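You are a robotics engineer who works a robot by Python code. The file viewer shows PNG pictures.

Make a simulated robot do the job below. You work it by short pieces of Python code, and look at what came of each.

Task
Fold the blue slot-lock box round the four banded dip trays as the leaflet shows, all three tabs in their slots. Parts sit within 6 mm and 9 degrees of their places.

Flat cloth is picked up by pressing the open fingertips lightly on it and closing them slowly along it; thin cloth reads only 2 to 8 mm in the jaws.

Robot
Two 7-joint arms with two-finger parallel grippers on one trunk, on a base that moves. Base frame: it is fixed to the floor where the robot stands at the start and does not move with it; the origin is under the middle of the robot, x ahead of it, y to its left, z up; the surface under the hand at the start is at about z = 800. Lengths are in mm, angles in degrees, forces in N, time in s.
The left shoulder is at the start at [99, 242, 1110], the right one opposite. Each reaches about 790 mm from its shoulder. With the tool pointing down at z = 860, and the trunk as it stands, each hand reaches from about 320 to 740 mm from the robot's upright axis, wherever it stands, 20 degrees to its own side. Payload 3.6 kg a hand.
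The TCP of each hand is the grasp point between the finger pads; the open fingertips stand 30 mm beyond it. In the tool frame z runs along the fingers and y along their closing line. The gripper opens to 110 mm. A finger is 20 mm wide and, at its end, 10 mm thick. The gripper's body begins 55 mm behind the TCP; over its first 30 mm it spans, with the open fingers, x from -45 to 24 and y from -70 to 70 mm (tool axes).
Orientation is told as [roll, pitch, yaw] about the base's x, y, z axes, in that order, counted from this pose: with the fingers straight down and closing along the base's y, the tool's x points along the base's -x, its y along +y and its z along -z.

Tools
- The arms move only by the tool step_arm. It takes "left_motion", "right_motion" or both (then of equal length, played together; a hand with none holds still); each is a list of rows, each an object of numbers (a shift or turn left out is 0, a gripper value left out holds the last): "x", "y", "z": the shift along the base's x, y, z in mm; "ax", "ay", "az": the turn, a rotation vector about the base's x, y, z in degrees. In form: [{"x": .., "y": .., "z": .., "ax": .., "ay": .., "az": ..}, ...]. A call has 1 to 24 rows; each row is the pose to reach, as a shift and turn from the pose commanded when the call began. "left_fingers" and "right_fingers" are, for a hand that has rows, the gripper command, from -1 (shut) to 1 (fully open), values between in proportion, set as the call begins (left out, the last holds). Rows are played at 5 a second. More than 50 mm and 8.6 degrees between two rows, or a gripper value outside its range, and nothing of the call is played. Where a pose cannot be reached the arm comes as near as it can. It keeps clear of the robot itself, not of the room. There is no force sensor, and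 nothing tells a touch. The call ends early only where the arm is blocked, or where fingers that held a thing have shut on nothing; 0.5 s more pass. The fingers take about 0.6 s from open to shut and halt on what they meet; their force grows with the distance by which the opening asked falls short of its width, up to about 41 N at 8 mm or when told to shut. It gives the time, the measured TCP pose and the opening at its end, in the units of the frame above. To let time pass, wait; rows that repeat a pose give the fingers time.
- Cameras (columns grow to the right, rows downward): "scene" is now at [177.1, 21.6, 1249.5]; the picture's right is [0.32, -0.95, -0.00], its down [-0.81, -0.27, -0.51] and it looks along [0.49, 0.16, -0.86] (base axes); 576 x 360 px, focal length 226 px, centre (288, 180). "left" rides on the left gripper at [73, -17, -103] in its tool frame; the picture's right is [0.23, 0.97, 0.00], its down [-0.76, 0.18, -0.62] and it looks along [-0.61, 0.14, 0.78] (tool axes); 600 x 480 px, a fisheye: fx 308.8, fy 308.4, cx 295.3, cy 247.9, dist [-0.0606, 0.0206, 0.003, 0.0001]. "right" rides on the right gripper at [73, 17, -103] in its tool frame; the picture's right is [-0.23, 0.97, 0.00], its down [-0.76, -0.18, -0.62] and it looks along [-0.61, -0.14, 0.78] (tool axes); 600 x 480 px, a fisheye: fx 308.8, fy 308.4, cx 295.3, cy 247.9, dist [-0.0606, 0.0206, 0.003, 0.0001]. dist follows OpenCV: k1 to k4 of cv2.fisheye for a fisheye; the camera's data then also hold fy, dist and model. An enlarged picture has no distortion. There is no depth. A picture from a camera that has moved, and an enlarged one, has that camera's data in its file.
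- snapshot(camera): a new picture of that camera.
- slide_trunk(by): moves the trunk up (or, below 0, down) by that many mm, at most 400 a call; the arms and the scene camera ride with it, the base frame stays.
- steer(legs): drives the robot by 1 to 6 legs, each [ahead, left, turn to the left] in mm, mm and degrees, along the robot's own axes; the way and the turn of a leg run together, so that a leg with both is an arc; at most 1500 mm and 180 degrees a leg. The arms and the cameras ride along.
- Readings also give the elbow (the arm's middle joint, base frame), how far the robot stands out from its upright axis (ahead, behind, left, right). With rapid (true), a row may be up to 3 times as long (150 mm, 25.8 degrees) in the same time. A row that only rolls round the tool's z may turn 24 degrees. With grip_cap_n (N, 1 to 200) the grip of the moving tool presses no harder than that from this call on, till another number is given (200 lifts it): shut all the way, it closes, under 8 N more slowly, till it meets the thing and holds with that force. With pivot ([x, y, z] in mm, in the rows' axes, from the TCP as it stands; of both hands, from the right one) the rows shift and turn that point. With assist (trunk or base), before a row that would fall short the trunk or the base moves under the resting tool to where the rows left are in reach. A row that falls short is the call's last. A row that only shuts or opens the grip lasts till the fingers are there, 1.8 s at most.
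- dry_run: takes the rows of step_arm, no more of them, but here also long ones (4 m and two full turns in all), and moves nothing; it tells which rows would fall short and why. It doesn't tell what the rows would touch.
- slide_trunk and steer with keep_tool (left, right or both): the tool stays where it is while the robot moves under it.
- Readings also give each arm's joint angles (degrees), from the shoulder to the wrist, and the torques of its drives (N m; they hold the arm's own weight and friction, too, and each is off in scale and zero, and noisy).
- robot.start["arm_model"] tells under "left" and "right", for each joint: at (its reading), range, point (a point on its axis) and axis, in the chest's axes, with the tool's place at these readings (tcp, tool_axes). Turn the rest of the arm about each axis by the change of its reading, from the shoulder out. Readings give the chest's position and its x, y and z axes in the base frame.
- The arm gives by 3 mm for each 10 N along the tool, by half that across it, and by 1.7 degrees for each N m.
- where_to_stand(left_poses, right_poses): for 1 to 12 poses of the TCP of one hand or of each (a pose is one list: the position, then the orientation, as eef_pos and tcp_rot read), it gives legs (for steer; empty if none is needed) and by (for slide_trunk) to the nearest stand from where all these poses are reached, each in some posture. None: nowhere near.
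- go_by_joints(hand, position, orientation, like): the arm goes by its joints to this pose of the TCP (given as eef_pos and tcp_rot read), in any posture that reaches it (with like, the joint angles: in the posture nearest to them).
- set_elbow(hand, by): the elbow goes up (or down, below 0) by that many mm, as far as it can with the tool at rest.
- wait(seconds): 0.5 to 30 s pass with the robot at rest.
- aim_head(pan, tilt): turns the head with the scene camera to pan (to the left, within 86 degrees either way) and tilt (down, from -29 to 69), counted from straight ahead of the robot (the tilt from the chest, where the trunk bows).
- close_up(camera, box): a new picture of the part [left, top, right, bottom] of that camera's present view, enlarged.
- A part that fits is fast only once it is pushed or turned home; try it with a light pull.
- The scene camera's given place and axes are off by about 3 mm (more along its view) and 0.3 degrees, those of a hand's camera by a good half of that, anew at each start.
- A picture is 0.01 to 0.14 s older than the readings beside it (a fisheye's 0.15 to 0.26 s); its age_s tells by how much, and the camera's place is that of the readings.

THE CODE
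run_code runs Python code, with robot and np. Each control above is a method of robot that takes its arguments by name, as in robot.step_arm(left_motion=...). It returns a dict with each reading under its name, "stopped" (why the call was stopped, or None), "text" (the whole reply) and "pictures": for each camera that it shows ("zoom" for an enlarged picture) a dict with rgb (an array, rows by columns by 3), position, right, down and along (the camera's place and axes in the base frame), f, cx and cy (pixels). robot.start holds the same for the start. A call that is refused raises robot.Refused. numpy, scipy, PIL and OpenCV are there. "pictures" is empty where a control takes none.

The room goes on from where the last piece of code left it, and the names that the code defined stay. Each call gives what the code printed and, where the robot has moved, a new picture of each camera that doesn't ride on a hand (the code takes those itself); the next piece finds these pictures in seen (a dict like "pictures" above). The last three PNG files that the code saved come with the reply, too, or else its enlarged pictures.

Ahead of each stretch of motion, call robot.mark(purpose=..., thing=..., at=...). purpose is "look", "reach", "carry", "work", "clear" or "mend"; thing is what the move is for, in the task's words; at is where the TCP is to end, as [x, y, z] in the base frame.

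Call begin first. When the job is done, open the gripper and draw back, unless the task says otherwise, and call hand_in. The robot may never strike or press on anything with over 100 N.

Request:
begin()

```text
The code runs in /workdir/runs/start0.
time_s: 0.0
left_eef_pos: [428.6, 323.6, 1064.6]
left_tcp_rot: [0.1, 0.1, 0.1]
left_gripper_width: 109.8
left_joint angles: [-2.9, 131.0, 23.2, 115.8, 153.9, -90.7, 62.3]
left_joint torques: [8.53, 6.8, 6.71, -2.79, 0.14, -0.19, 0.16]
left_elbow: [181.2, 468.9, 1309.3]
right_eef_pos: [411.2, -30.3, 1073.4]
right_tcp_rot: [0.0, 0.1, 0.0]
right_gripper_width: 110.0
right_joint angles: [131.5, 19.2, -92.7, 106.5, -96.6, 108.2, -128.2]
right_joint torques: [12.69, 2.06, 5.63, -3.2, 0.12, -0.02, -0.19]
right_elbow: [366.6, -315.0, 1254.7]
trunk travel left (down, up): [-227.0, 536.0]
robot x, y, heading: [-1.2, -1.5, -0.0]
stands out: [486.0, 279.0, 549.0, 370.0]
chest position: [79.6, 0.3, 1114.1]
chest axes: [[0.9753, 0.0, -0.221], [0.0, 1.0, -0.0001], [0.221, 0.0001, 0.9753]]
head pan, tilt: [18.5, 59.2]
at 0 s; pictures: scene
```

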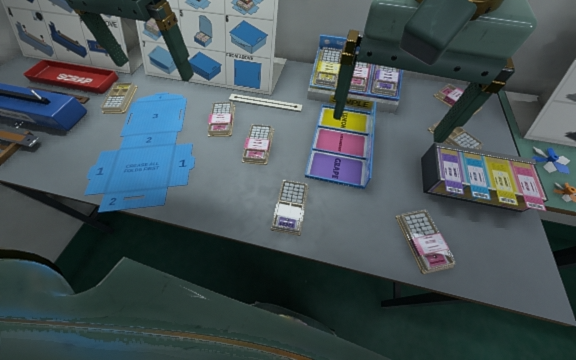

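```python
print(robot.start.keys())
print(robot.start["text"])
from PIL import Image
def save(p,name):
    Image.fromarray(p['rgb']).save(name)
r=robot.close_up(camera="scene",box=[130,0,290,100])
print(r['text']); print(r['pictures']['zoom']['rgb'].shape)
save(r['pictures']['zoom'],'a.png')
r=robot.close_up(camera="scene",box=[60,80,240,220]); save(r['pictures']['zoom'],'b.png')
r=robot.close_up(camera="scene",box=[0,0,160,100]); save(r['pictures']['zoom'],'c.png')
print(robot.start["arm_model"])
```

```text
dict_keys(['stopped', 'text', 'time_s', 'left_eef_pos', 'left_tcp_rot', 'left_gripper_width', 'left_joint angles', 'left_joint torques', 'left_elbow', 'right_eef_pos', 'right_tcp_rot', 'right_gripper_width', 'right_joint angles', 'right_joint torques', 'right_elbow', 'trunk travel left (down, up)', 'robot x, y, heading', 'stands out', 'chest position', 'chest axes', 'head pan, tilt', 'pictures', 'arm_model'])
time_s: 0.0
left_eef_pos: [428.6, 323.6, 1064.6]
left_tcp_rot: [0.1, 0.1, 0.1]
left_gripper_width: 109.8
left_joint angles: [-2.9, 131.0, 23.2, 115.8, 153.9, -90.7, 62.3]
left_joint torques: [8.53, 6.8, 6.71, -2.79, 0.14, -0.19, 0.16]
left_elbow: [181.2, 468.9, 1309.3]
right_eef_pos: [411.2, -30.3, 1073.4]
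right_tcp_rot: [0.0, 0.1, 0.0]
right_gripper_width: 110.0
right_joint angles: [131.5, 19.2, -92.7, 106.5, -96.6, 108.2, -128.2]
right_joint torques: [12.69, 2.06, 5.63, -3.2, 0.12, -0.02, -0.19]
right_elbow: [366.6, -315.0, 1254.7]
trunk travel left (down, up): [-227.0, 536.0]
robot x, y, heading: [-1.2, -1.5, -0.0]
stands out: [486.0, 279.0, 549.0, 370.0]
chest position: [79.6, 0.3, 1114.1]
chest axes: [[0.9753, 0.0, -0.221], [0.0, 1.0, -0.0001], [0.221, 0.0001, 0.9753]]
head pan, tilt: [18.5, 59.2]
3.60 times; it has an f, cx and cy of its own
(360, 576, 3)
{'left': {'at': [-2.95, 130.98, 23.22, 115.82, 153.86, -90.68, 62.27], 'range': [[-66.0, 170.0], [-23.0, 147.0], [-147.0, 147.0], [2.0, 144.0], [-164.0, 164.0], [-164.0, 164.0], [-172.0, 172.0]], 'point': [[19.3, 173.5, 0.2], [19.3, 241.6, 0.2], [22.4, 312.2, 61.5], [56.9, 469.6, 211.9], [145.7, 434.3, 226.7], [307.3, 324.4, 215.0], [319.5, 324.4, 161.4]], 'axis': [[0.0, -1.0, -0.0001], [0.9987, 0.0, -0.0509], [-0.0333, -0.7549, -0.655], [0.3585, 0.6027, -0.7129], [-0.8253, 0.5615, 0.0597], [-0.8579, -0.4039, 0.3175], [-0.222, -0.0004, 0.975]], 'slides': [False, False, False, False, False, False, False], 'tcp': [349.5, 324.4, 29.8], 'tool_axes': [[-0.975, -0.0011, -0.222], [-0.0011, 1.0, 0.0001], [0.222, 0.0004, -0.975]]}, 'right': {'at': [131.48, 19.19, -92.66, 106.46, -96.64, 108.16, -128.23], 'range': [[-66.0, 170.0], [-23.0, 147.0], [-147.0, 147.0], [2.0, 144.0], [-164.0, 164.0], [-164.0, 164.0], [-172.0, 172.0]], 'point': [[19.3, -173.8, 0.1], [19.3, -241.9, 0.1], [85.5, -272.6, 58.7], [248.0, -316.9, 200.8], [276.1, -226.3, 219.6], [288.8, -30.9, 219.2], [300.9, -30.9, 165.6]], 'axis': [[0.0, -1.0, -0.0001], [0.6628, 0.0001, -0.7488], [0.7072, -0.3287, 0.6259], [-0.6507, 0.0437, 0.7581], [0.0648, 0.9979, -0.002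], [-0.5532, 0.5359, -0.6378], [0.2206, 0.0002, -0.9754]], 'slides': [False, False, False, False, False, False, False], 'tcp': [330.7, -30.9, 33.9], 'tool_axes': [[-0.9754, -0.0002, -0.2206], [-0.0002, 1.0, 0.0002], [0.2206, 0.0002, -0.9754]]}}
at 0 s; pictures: a.png, b.png, c.png
```

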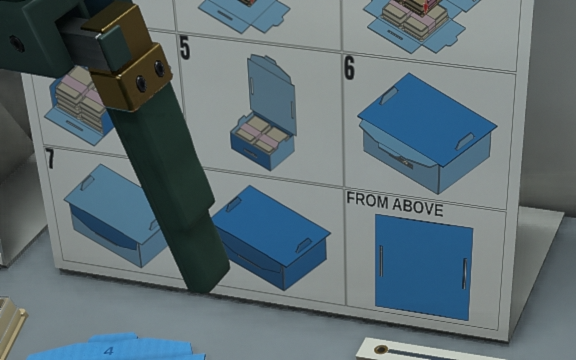

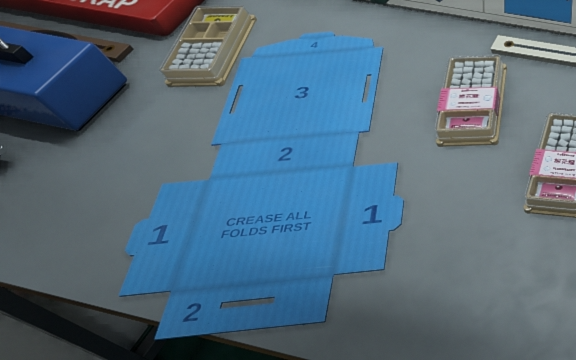

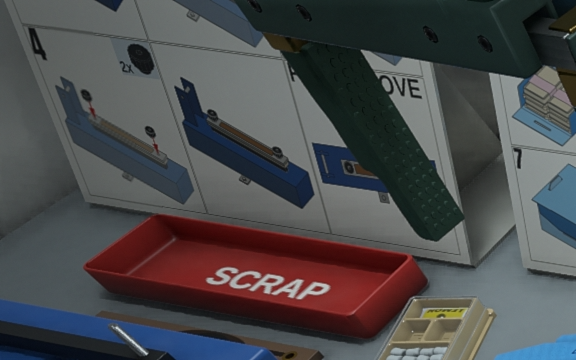

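```python
r=robot.snapshot(camera="left"); save(r['pictures']['left'],'a.png'); L0=r['pictures']['left']
print({k:v for k,v in L0.items() if k!='rgb'})
r=robot.snapshot(camera="right"); save(r['pictures']['right'],'b.png'); R0=r['pictures']['right']
S0=robot.start['pictures']['scene']
print({k:v for k,v in S0.items() if k!='rgb'})
```

```text
{'position': array([ 355.5,  308.3, 1169.2]), 'right': array([-2.279e-01,  9.737e-01,  9.000e-04]), 'down': array([0.7622, 0.1778, 0.6224]), 'along': array([ 0.6058,  0.1425, -0.7827]), 'f': 308.8, 'cx': 295.3, 'cy': 247.9, 'fy': 308.4, 'dist': array([-0.0606,  0.0206,  0.003 ,  0.0001]), 'model': 'fisheye', 'age_s': 0.181}
{'position': array([ 177.1,   21.6, 1249.5]), 'right': array([ 3.181e-01, -9.481e-01, -1.000e-04]), 'down': array([-0.8146, -0.2732, -0.5117]), 'along': array([ 0.4851,  0.1628, -0.8592]), 'f': 226.0, 'cx': 288.0, 'cy': 180.0, 'age_s': 0.023}
at 0 s; pictures: a.png, b.png
```

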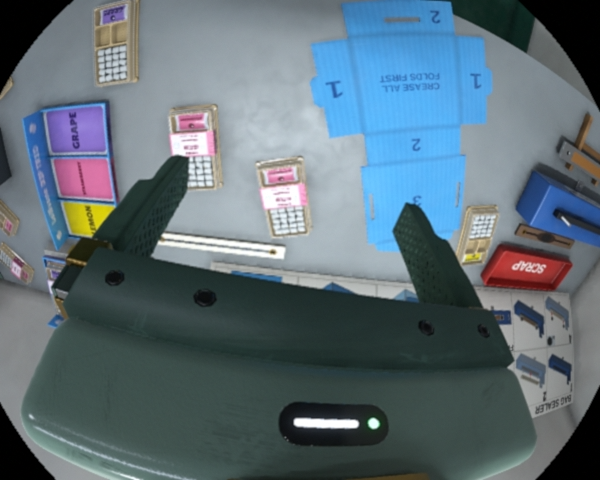

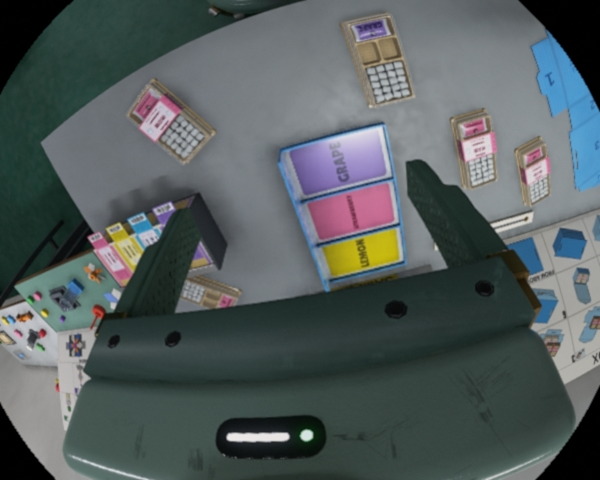

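```python
robot.mark(purpose="look",thing="leaflet",at=[428.6,323.6,1064.6])
r=robot.aim_head(pan=22,tilt=40)
print(r['text'])
S1=r['pictures']['scene']
print({k:v for k,v in S1.items() if k!='rgb'})
```

```text
time_s: 1.2
left_eef_pos: [429.0, 323.4, 1064.7]
left_tcp_rot: [0.1, 0.1, 0.1]
left_gripper_width: 109.8
left_joint angles: [-3.0, 131.1, 23.3, 115.7, 153.9, -90.7, 62.2]
left_joint torques: [8.54, 6.98, 6.66, -2.74, 0.13, -0.18, 0.17]
left_elbow: [181.9, 467.2, 1307.9]
right_eef_pos: [411.5, -30.3, 1073.5]
right_tcp_rot: [0.0, 0.1, 0.0]
right_gripper_width: 110.0
right_joint angles: [131.5, 19.2, -92.7, 106.4, -96.6, 108.2, -128.3]
right_joint torques: [12.71, 1.55, 5.61, -3.4, 0.11, -0.05, -0.16]
right_elbow: [366.6, -315.0, 1254.7]
trunk travel left (down, up): [-227.0, 536.0]
robot x, y, heading: [-1.2, -1.5, -0.0]
stands out: [486.0, 279.0, 549.0, 370.0]
chest position: [79.6, 0.3, 1114.1]
chest axes: [[0.9753, 0.0, -0.221], [0.0, 1.0, -0.0001], [0.221, 0.0001, 0.9753]]
head pan, tilt: [22.0, 40.1]
Traceback (most recent call last):
  File "code3", line 4, in <module>
    S1=r['pictures']['scene']
       ~~~~~~~~~~~~~^^^^^^^^^
KeyError: 'scene'
at 1 s; pictures: scene
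```

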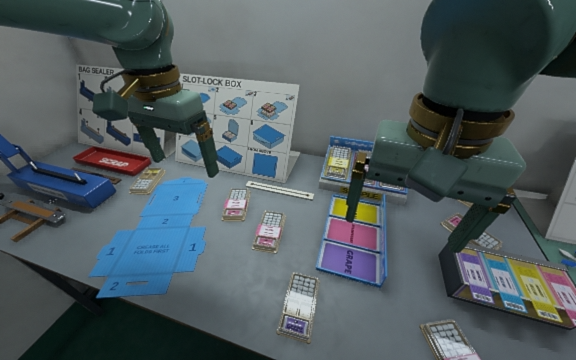

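```python
S1=seen['scene']
def cu(cam,box,name=None,scale=1):
    r=robot.close_up(camera=cam,box=[int(b) for b in box]); p=r['pictures']['zoom']
    if name:
        im=Image.fromarray(p['rgb'])
        if scale!=1: im=im.resize((int(im.width*scale),int(im.height*scale)),Image.LANCZOS)
        im.save(name)
    return p
cu('scene',[200,75,304,140],'a.png',2)
cu('scene',[170,70,310,180],'b.png',2)
cu('right',[500,200,600,380],'c.png',2)
```

```text
at 1 s; pictures: a.png, b.png, c.png
```

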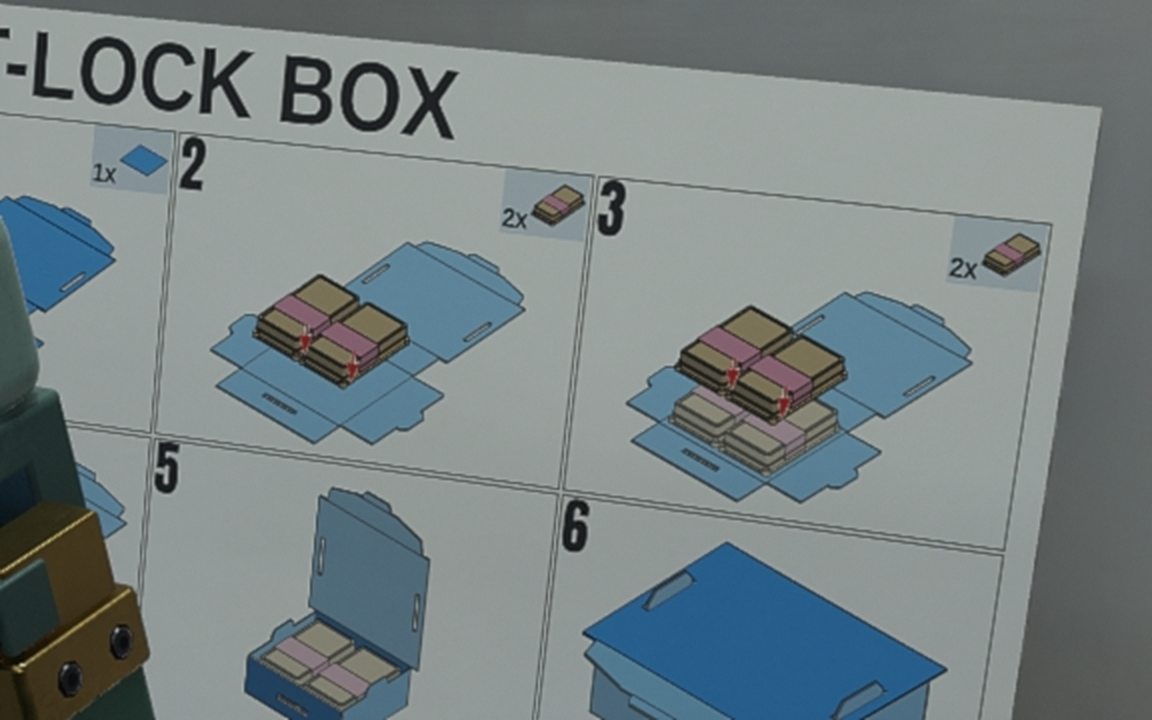

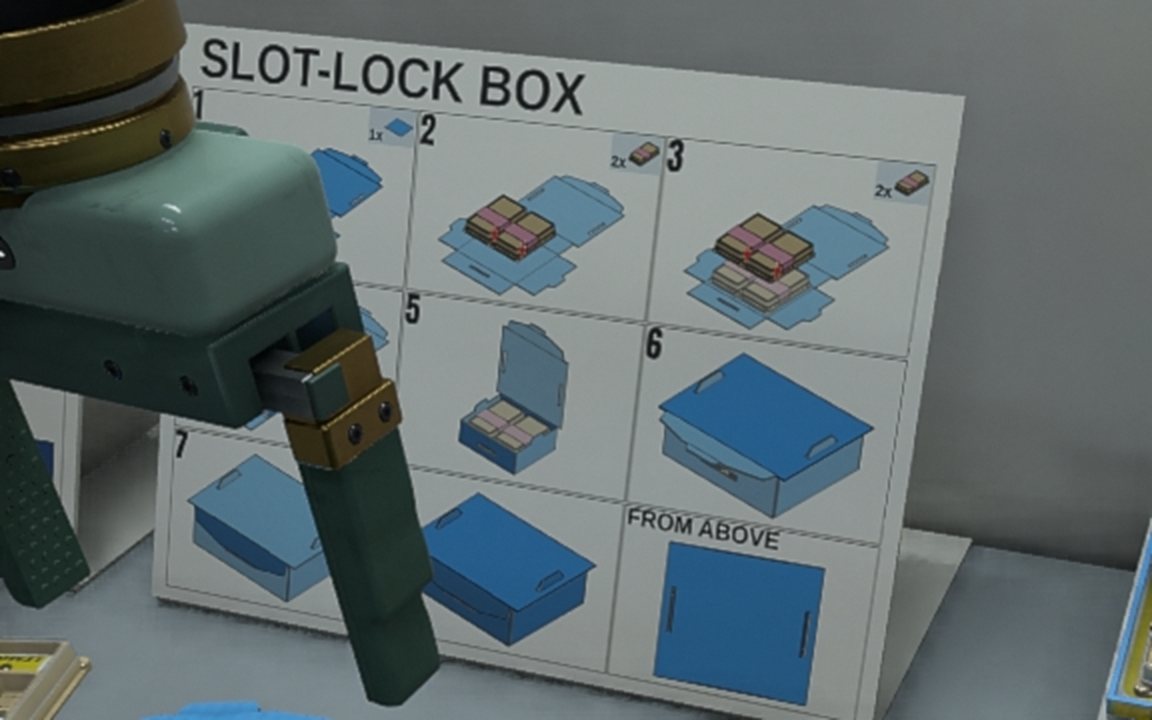

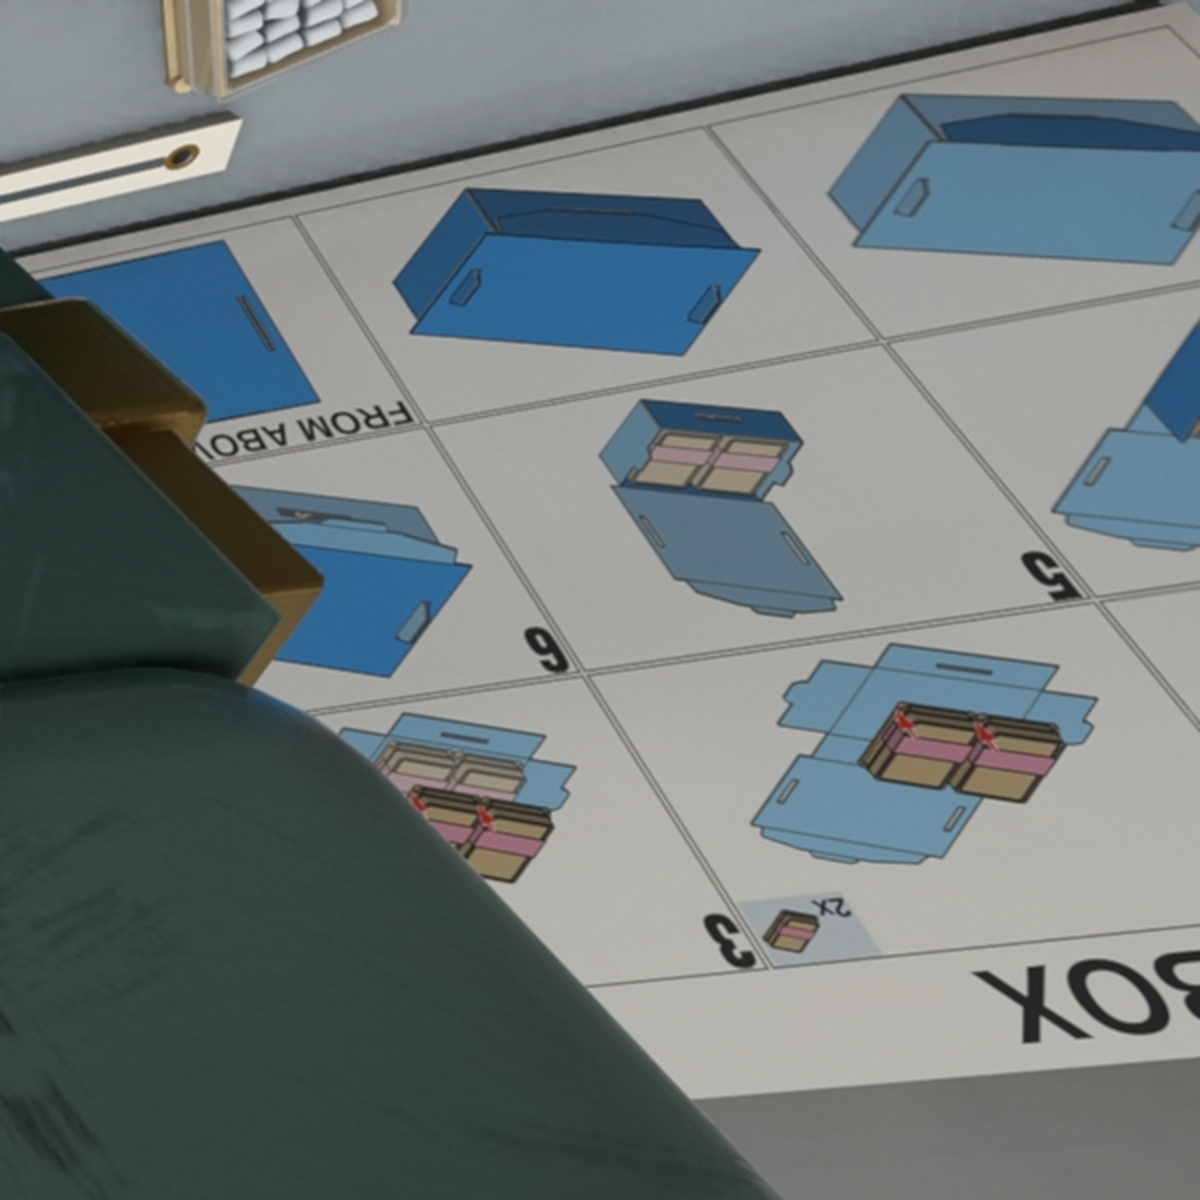

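```python
cu('scene',[220,105,296,152],'a.png',2)
cu('right',[555,225,600,330],'b.png',1.5)
cu('right',[535,225,595,275],'c.png',2)
```

```text
at 1 s; pictures: a.png, b.png, c.png
```

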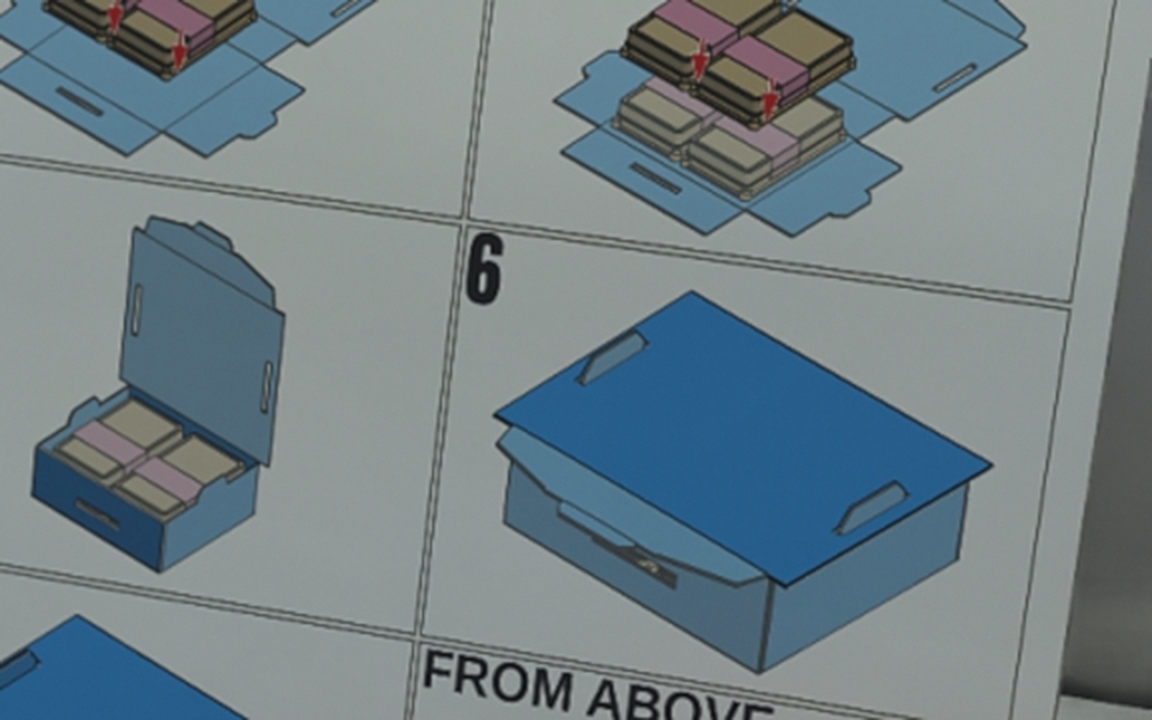

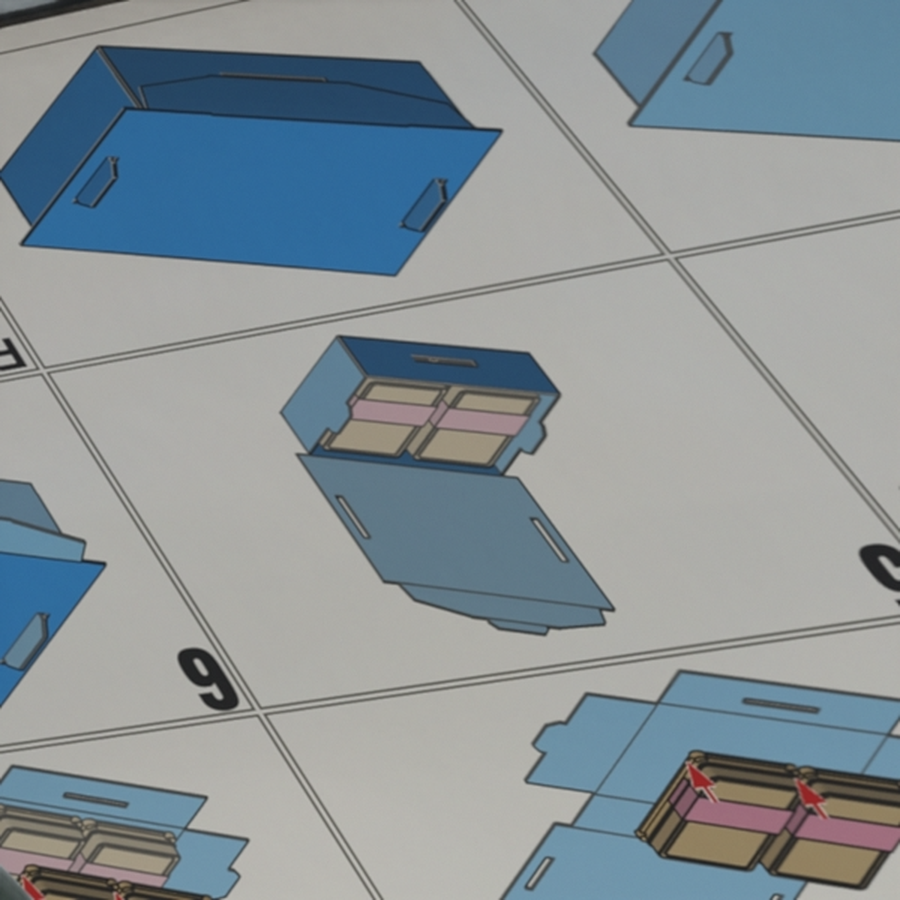

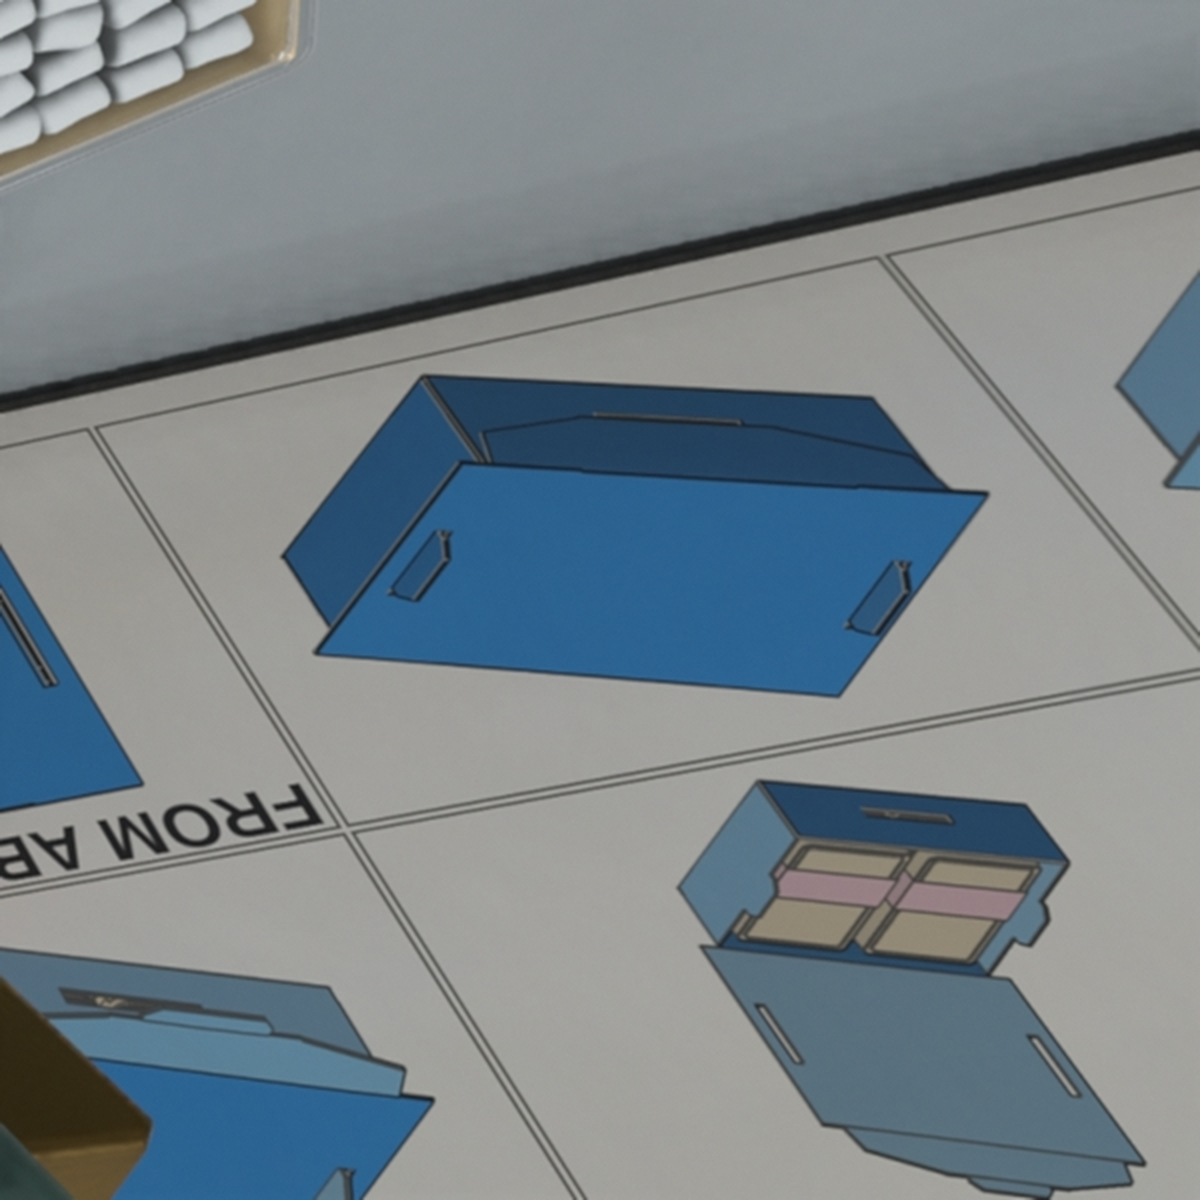

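```python
cu('scene',[420,190,520,260],'a.png',2)
cu('scene',[210,175,310,260],'b.png',2)
cu('left',[0,180,70,300],'c.png',1.5)
```

```text
at 1 s; pictures: a.png, b.png, c.png
```

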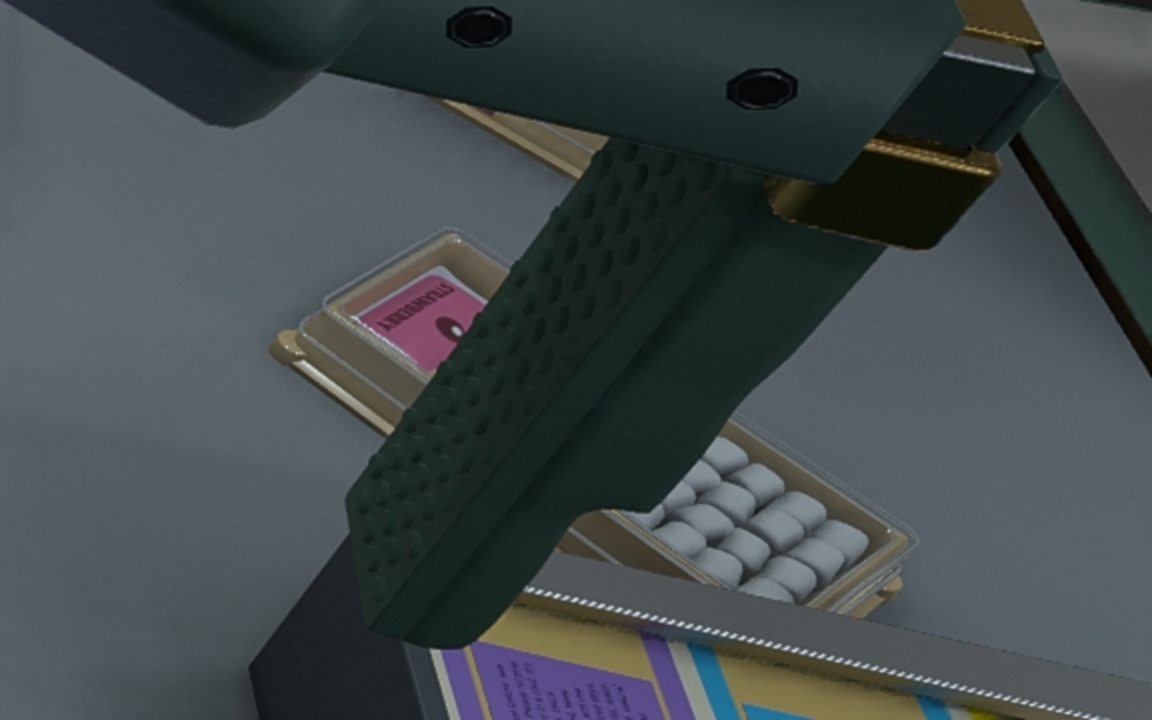

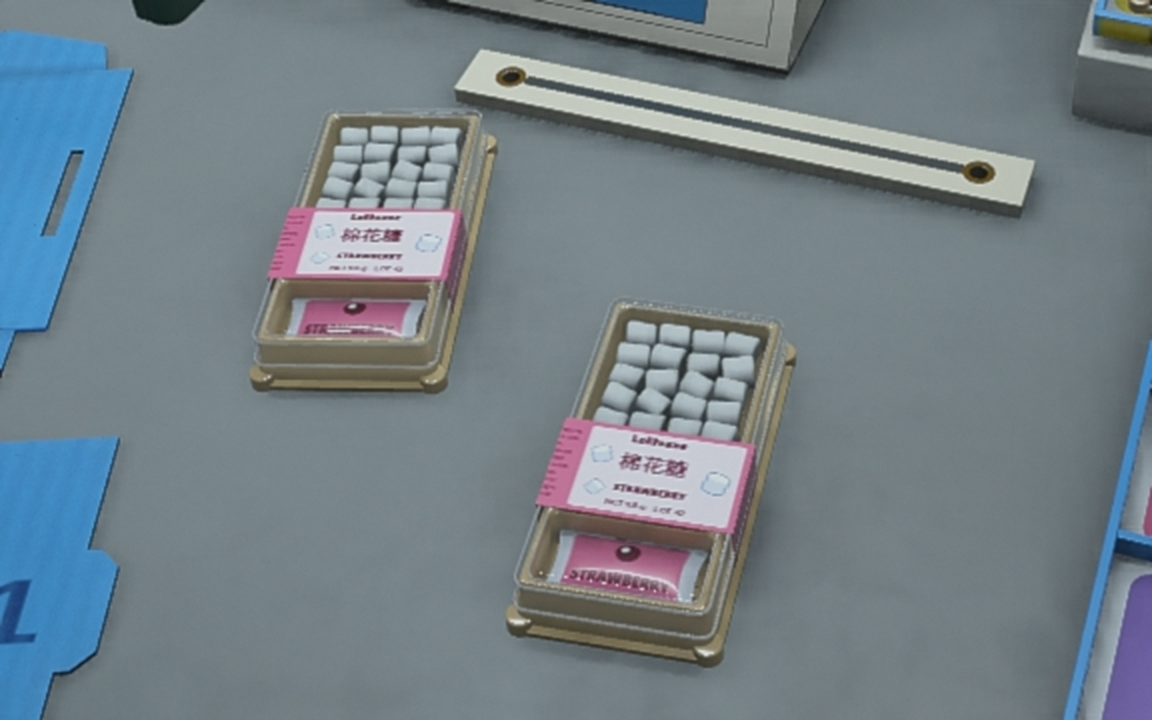

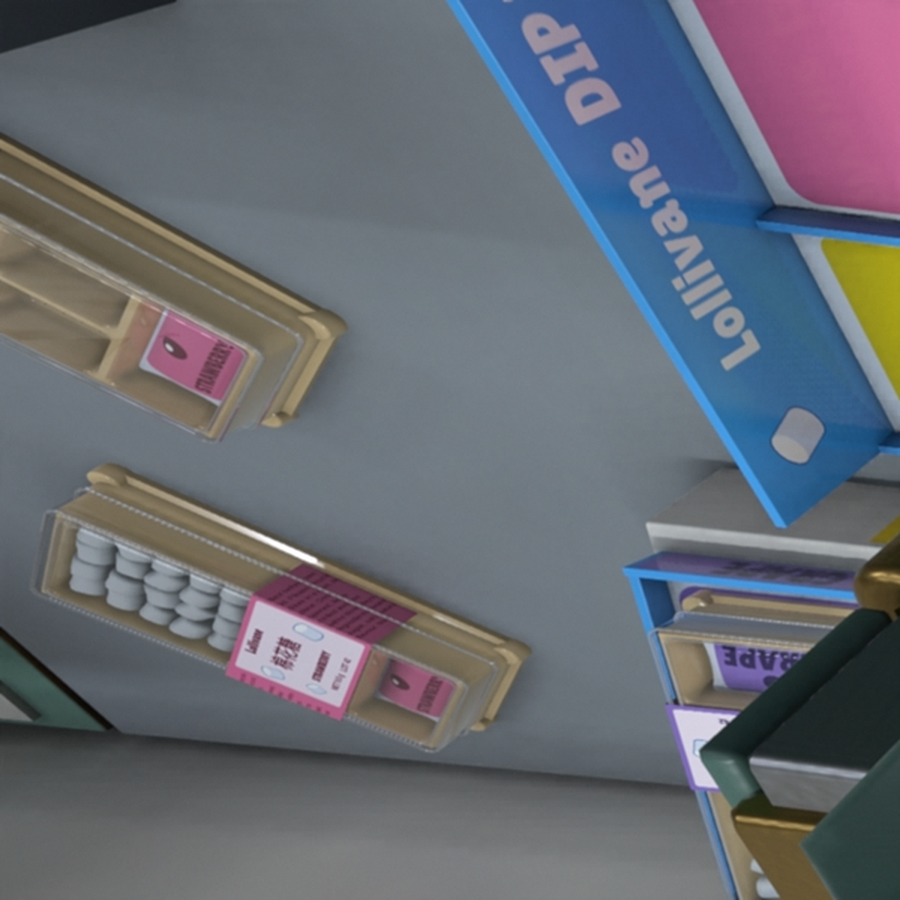

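```python
import cv2
from scipy.spatial.transform import Rotation as Rot
def proj(p,P):
    P=np.asarray(P,float); d=P-p['position']
    x=d@p['right']; y=d@p['down']; z=d@p['along']
    if p.get('model')=='fisheye':
        r=np.hypot(x,y); th=np.arctan2(r,z); k=p['dist']
        td=th*(1+k[0]*th**2+k[1]*th**4+k[2]*th**6+k[3]*th**8)
        s=td/np.maximum(r,1e-9)
        return np.stack([p['cx']+p['f']*x*s,p['cy']+p['fy']*y*s],-1)
    z=np.where(z>1e-3,z,1e-3)
    return np.stack([p['cx']+p['f']*x/z,p['cy']+p.get('fy',p['f'])*y/z],-1)
def ray(p,u,v):
    x=(u-p['cx'])/p['f']; y=(v-p['cy'])/p.get('fy',p['f'])
    if p.get('model')=='fisheye':
        td=np.hypot(x,y); th=td; k=p['dist']
        for _ in range(20): th=td/(1+k[0]*th**2+k[1]*th**4+k[2]*th**6+k[3]*th**8)
        s=np.sin(th)/max(td,1e-9); d=x*s*p['right']+y*s*p['down']+np.cos(th)*p['along']
    else: d=x*p['right']+y*p['down']+p['along']
    return d/np.linalg.norm(d)
def onz(p,u,v,z):
    d=ray(p,u,v); return p['position']+d*(z-p['position'][2])/d[2]
def tri(obs):
    A=np.zeros((3,3)); b=np.zeros(3)
    for p,u,v in obs:
        d=ray(p,u,v); M=np.eye(3)-np.outer(d,d); A+=M; b+=M@p['position']
    X=np.linalg.solve(A,b)
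    return X,[round(float(np.linalg.norm(np.cross(X-p['position'],ray(p,u,v)))),1) for p,u,v in obs]
def ortho(p,xr,yr,z,s=3,grid=20,name=None):
    xs=xr[1]-(np.arange(int((xr[1]-xr[0])*s))+.5)/s; ys=yr[1]-(np.arange(int((yr[1]-yr[0])*s))+.5)/s
    X,Y=np.meshgrid(xs,ys,indexing='ij'); uv=proj(p,np.stack([X,Y,np.full_like(X,z)],-1)).astype(np.float32)-0.5
    im=cv2.remap(p['rgb'],uv[...,0],uv[...,1],cv2.INTER_CUBIC).copy()
    if grid:
        ov=im.copy()
        for x in range(int(np.ceil(xr[0]/grid))*grid,int(xr[1])+1,grid):
            r=int((xr[1]-x)*s); cv2.line(ov,(0,r),(im.shape[1],r),(255,255,0),1); 
        for y in range(int(np.ceil(yr[0]/grid))*grid,int(yr[1])+1,grid):
            c=int((yr[1]-y)*s); cv2.line(ov,(c,0),(c,im.shape[0]),(255,255,0),1)
        im=cv2.addWeighted(im,.75,ov,.25,0)
        for x in range(int(np.ceil(xr[0]/grid))*grid,int(xr[1])+1,grid):
            cv2.putText(im,str(x),(0,int((xr[1]-x)*s)),0,.4,(255,255,0),1)
        for y in range(int(np.ceil(yr[0]/grid))*grid,int(yr[1])+1,grid):
            cv2.putText(im,str(y),(int((yr[1]-y)*s),12),0,.4,(255,255,0),1)
    if name: Image.fromarray(im).save(name)
    return im
ortho(S0,(100,900),(-600,900),800,1,50,'a.png')
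ZL=cu('left',[290,0,520,260])
ZS=cu('scene',[60,170,260,300])
print({k:v for k,v in ZL.items() if k!='rgb'},ZL['rgb'].shape)
ortho(ZL,(220,700),(250,620),801,2.5,20,'b.png')
ortho(ZS,(220,700),(250,620),801,2.5,20,'c.png');
```

```text
{'position': array([ 355.9,  308.1, 1169.3]), 'right': array([-2.279e-01,  9.737e-01,  8.000e-04]), 'down': array([0.7626, 0.1781, 0.6219]), 'along': array([ 0.6053,  0.1424, -0.7831]), 'f': 273.4, 'cx': 13.5, 'cy': 586.1, 'age_s': 0.197} (600, 600, 3)
at 1 s; pictures: a.png, b.png, c.png
```

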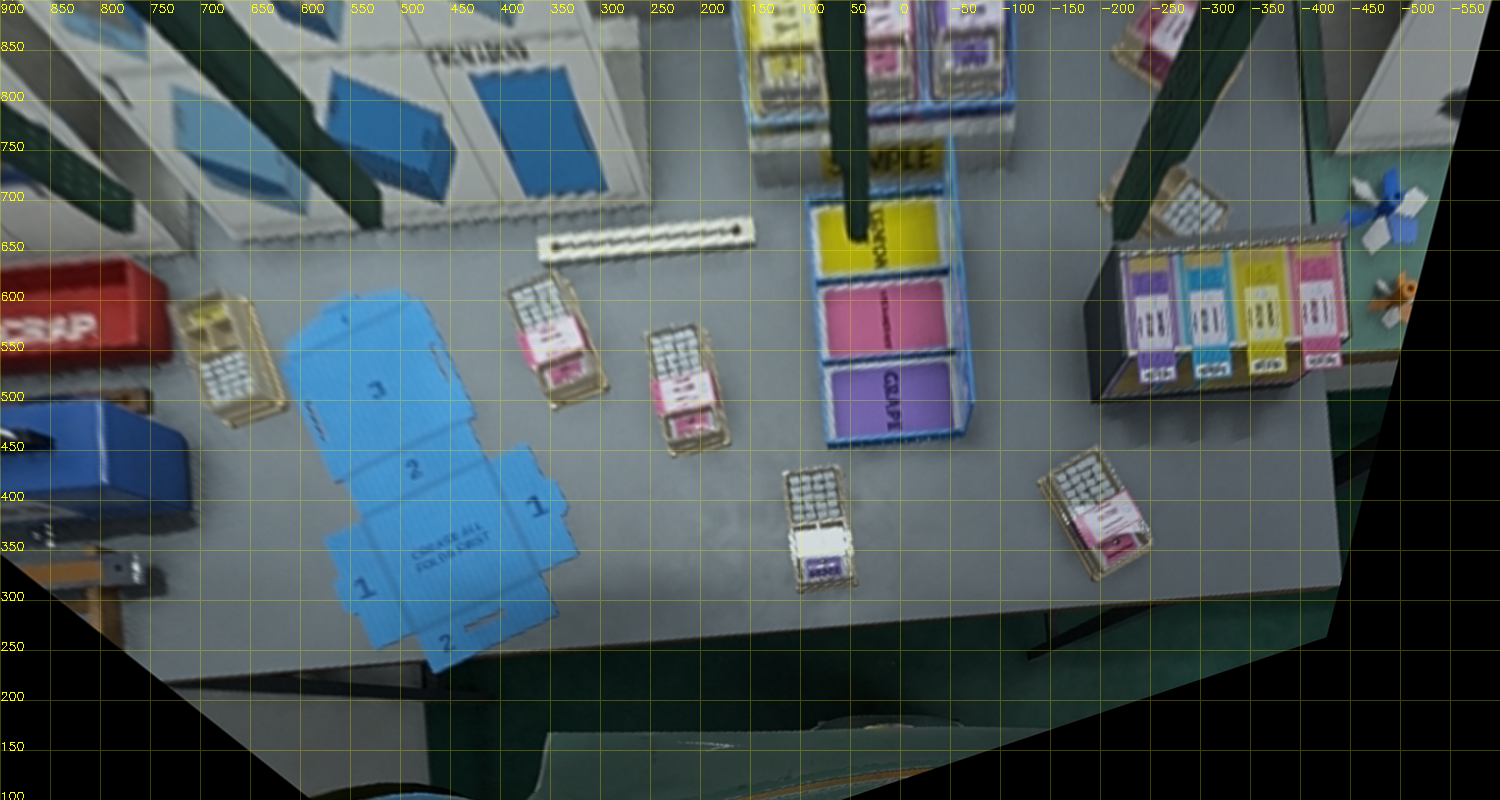

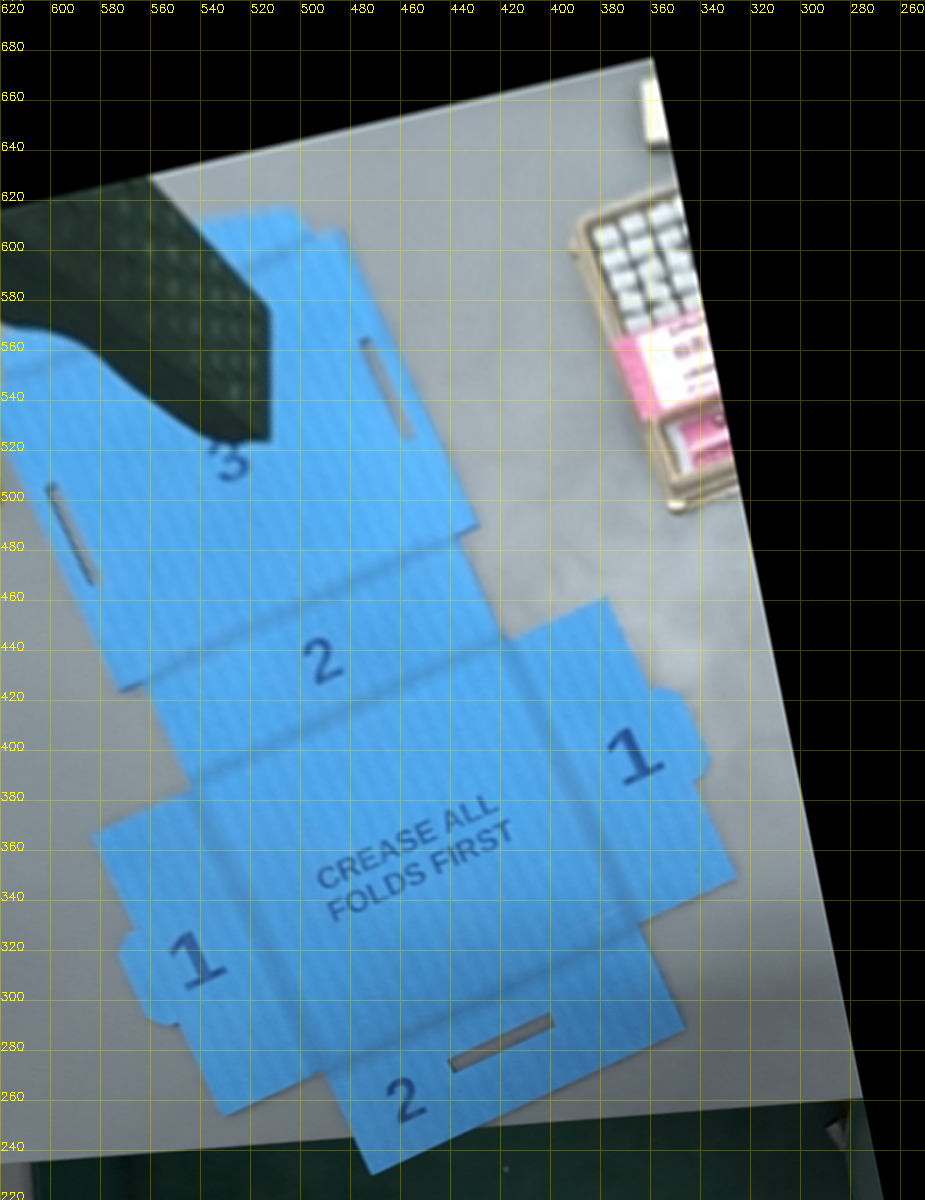

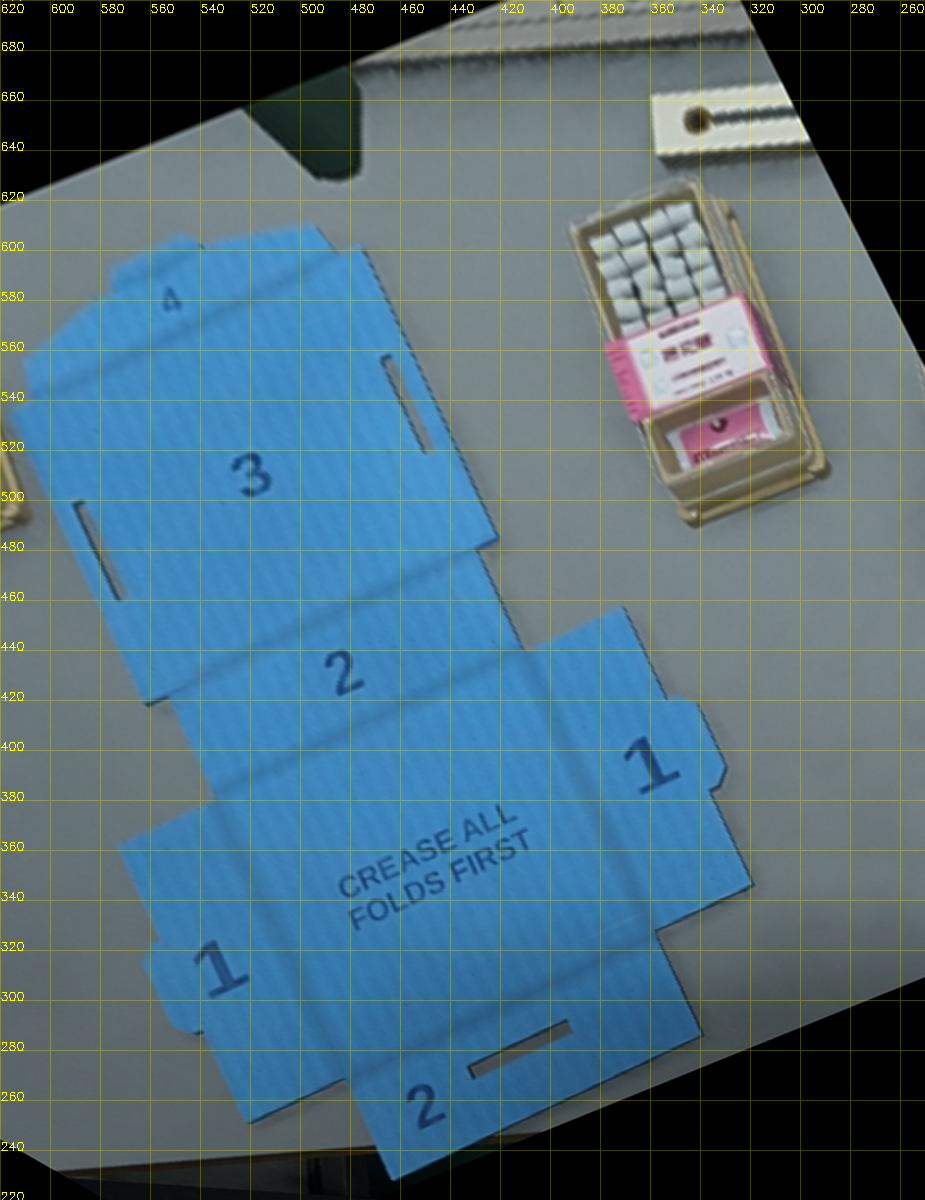

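```python
Za=cu('scene',[140,168,220,218],'a.png',2)
Zb=cu('scene',[140,220,230,280],'b.png',2)
Zc=cu('scene',[80,235,176,300],'c.png',2)
```

```text
at 1 s; pictures: a.png, b.png, c.png
```

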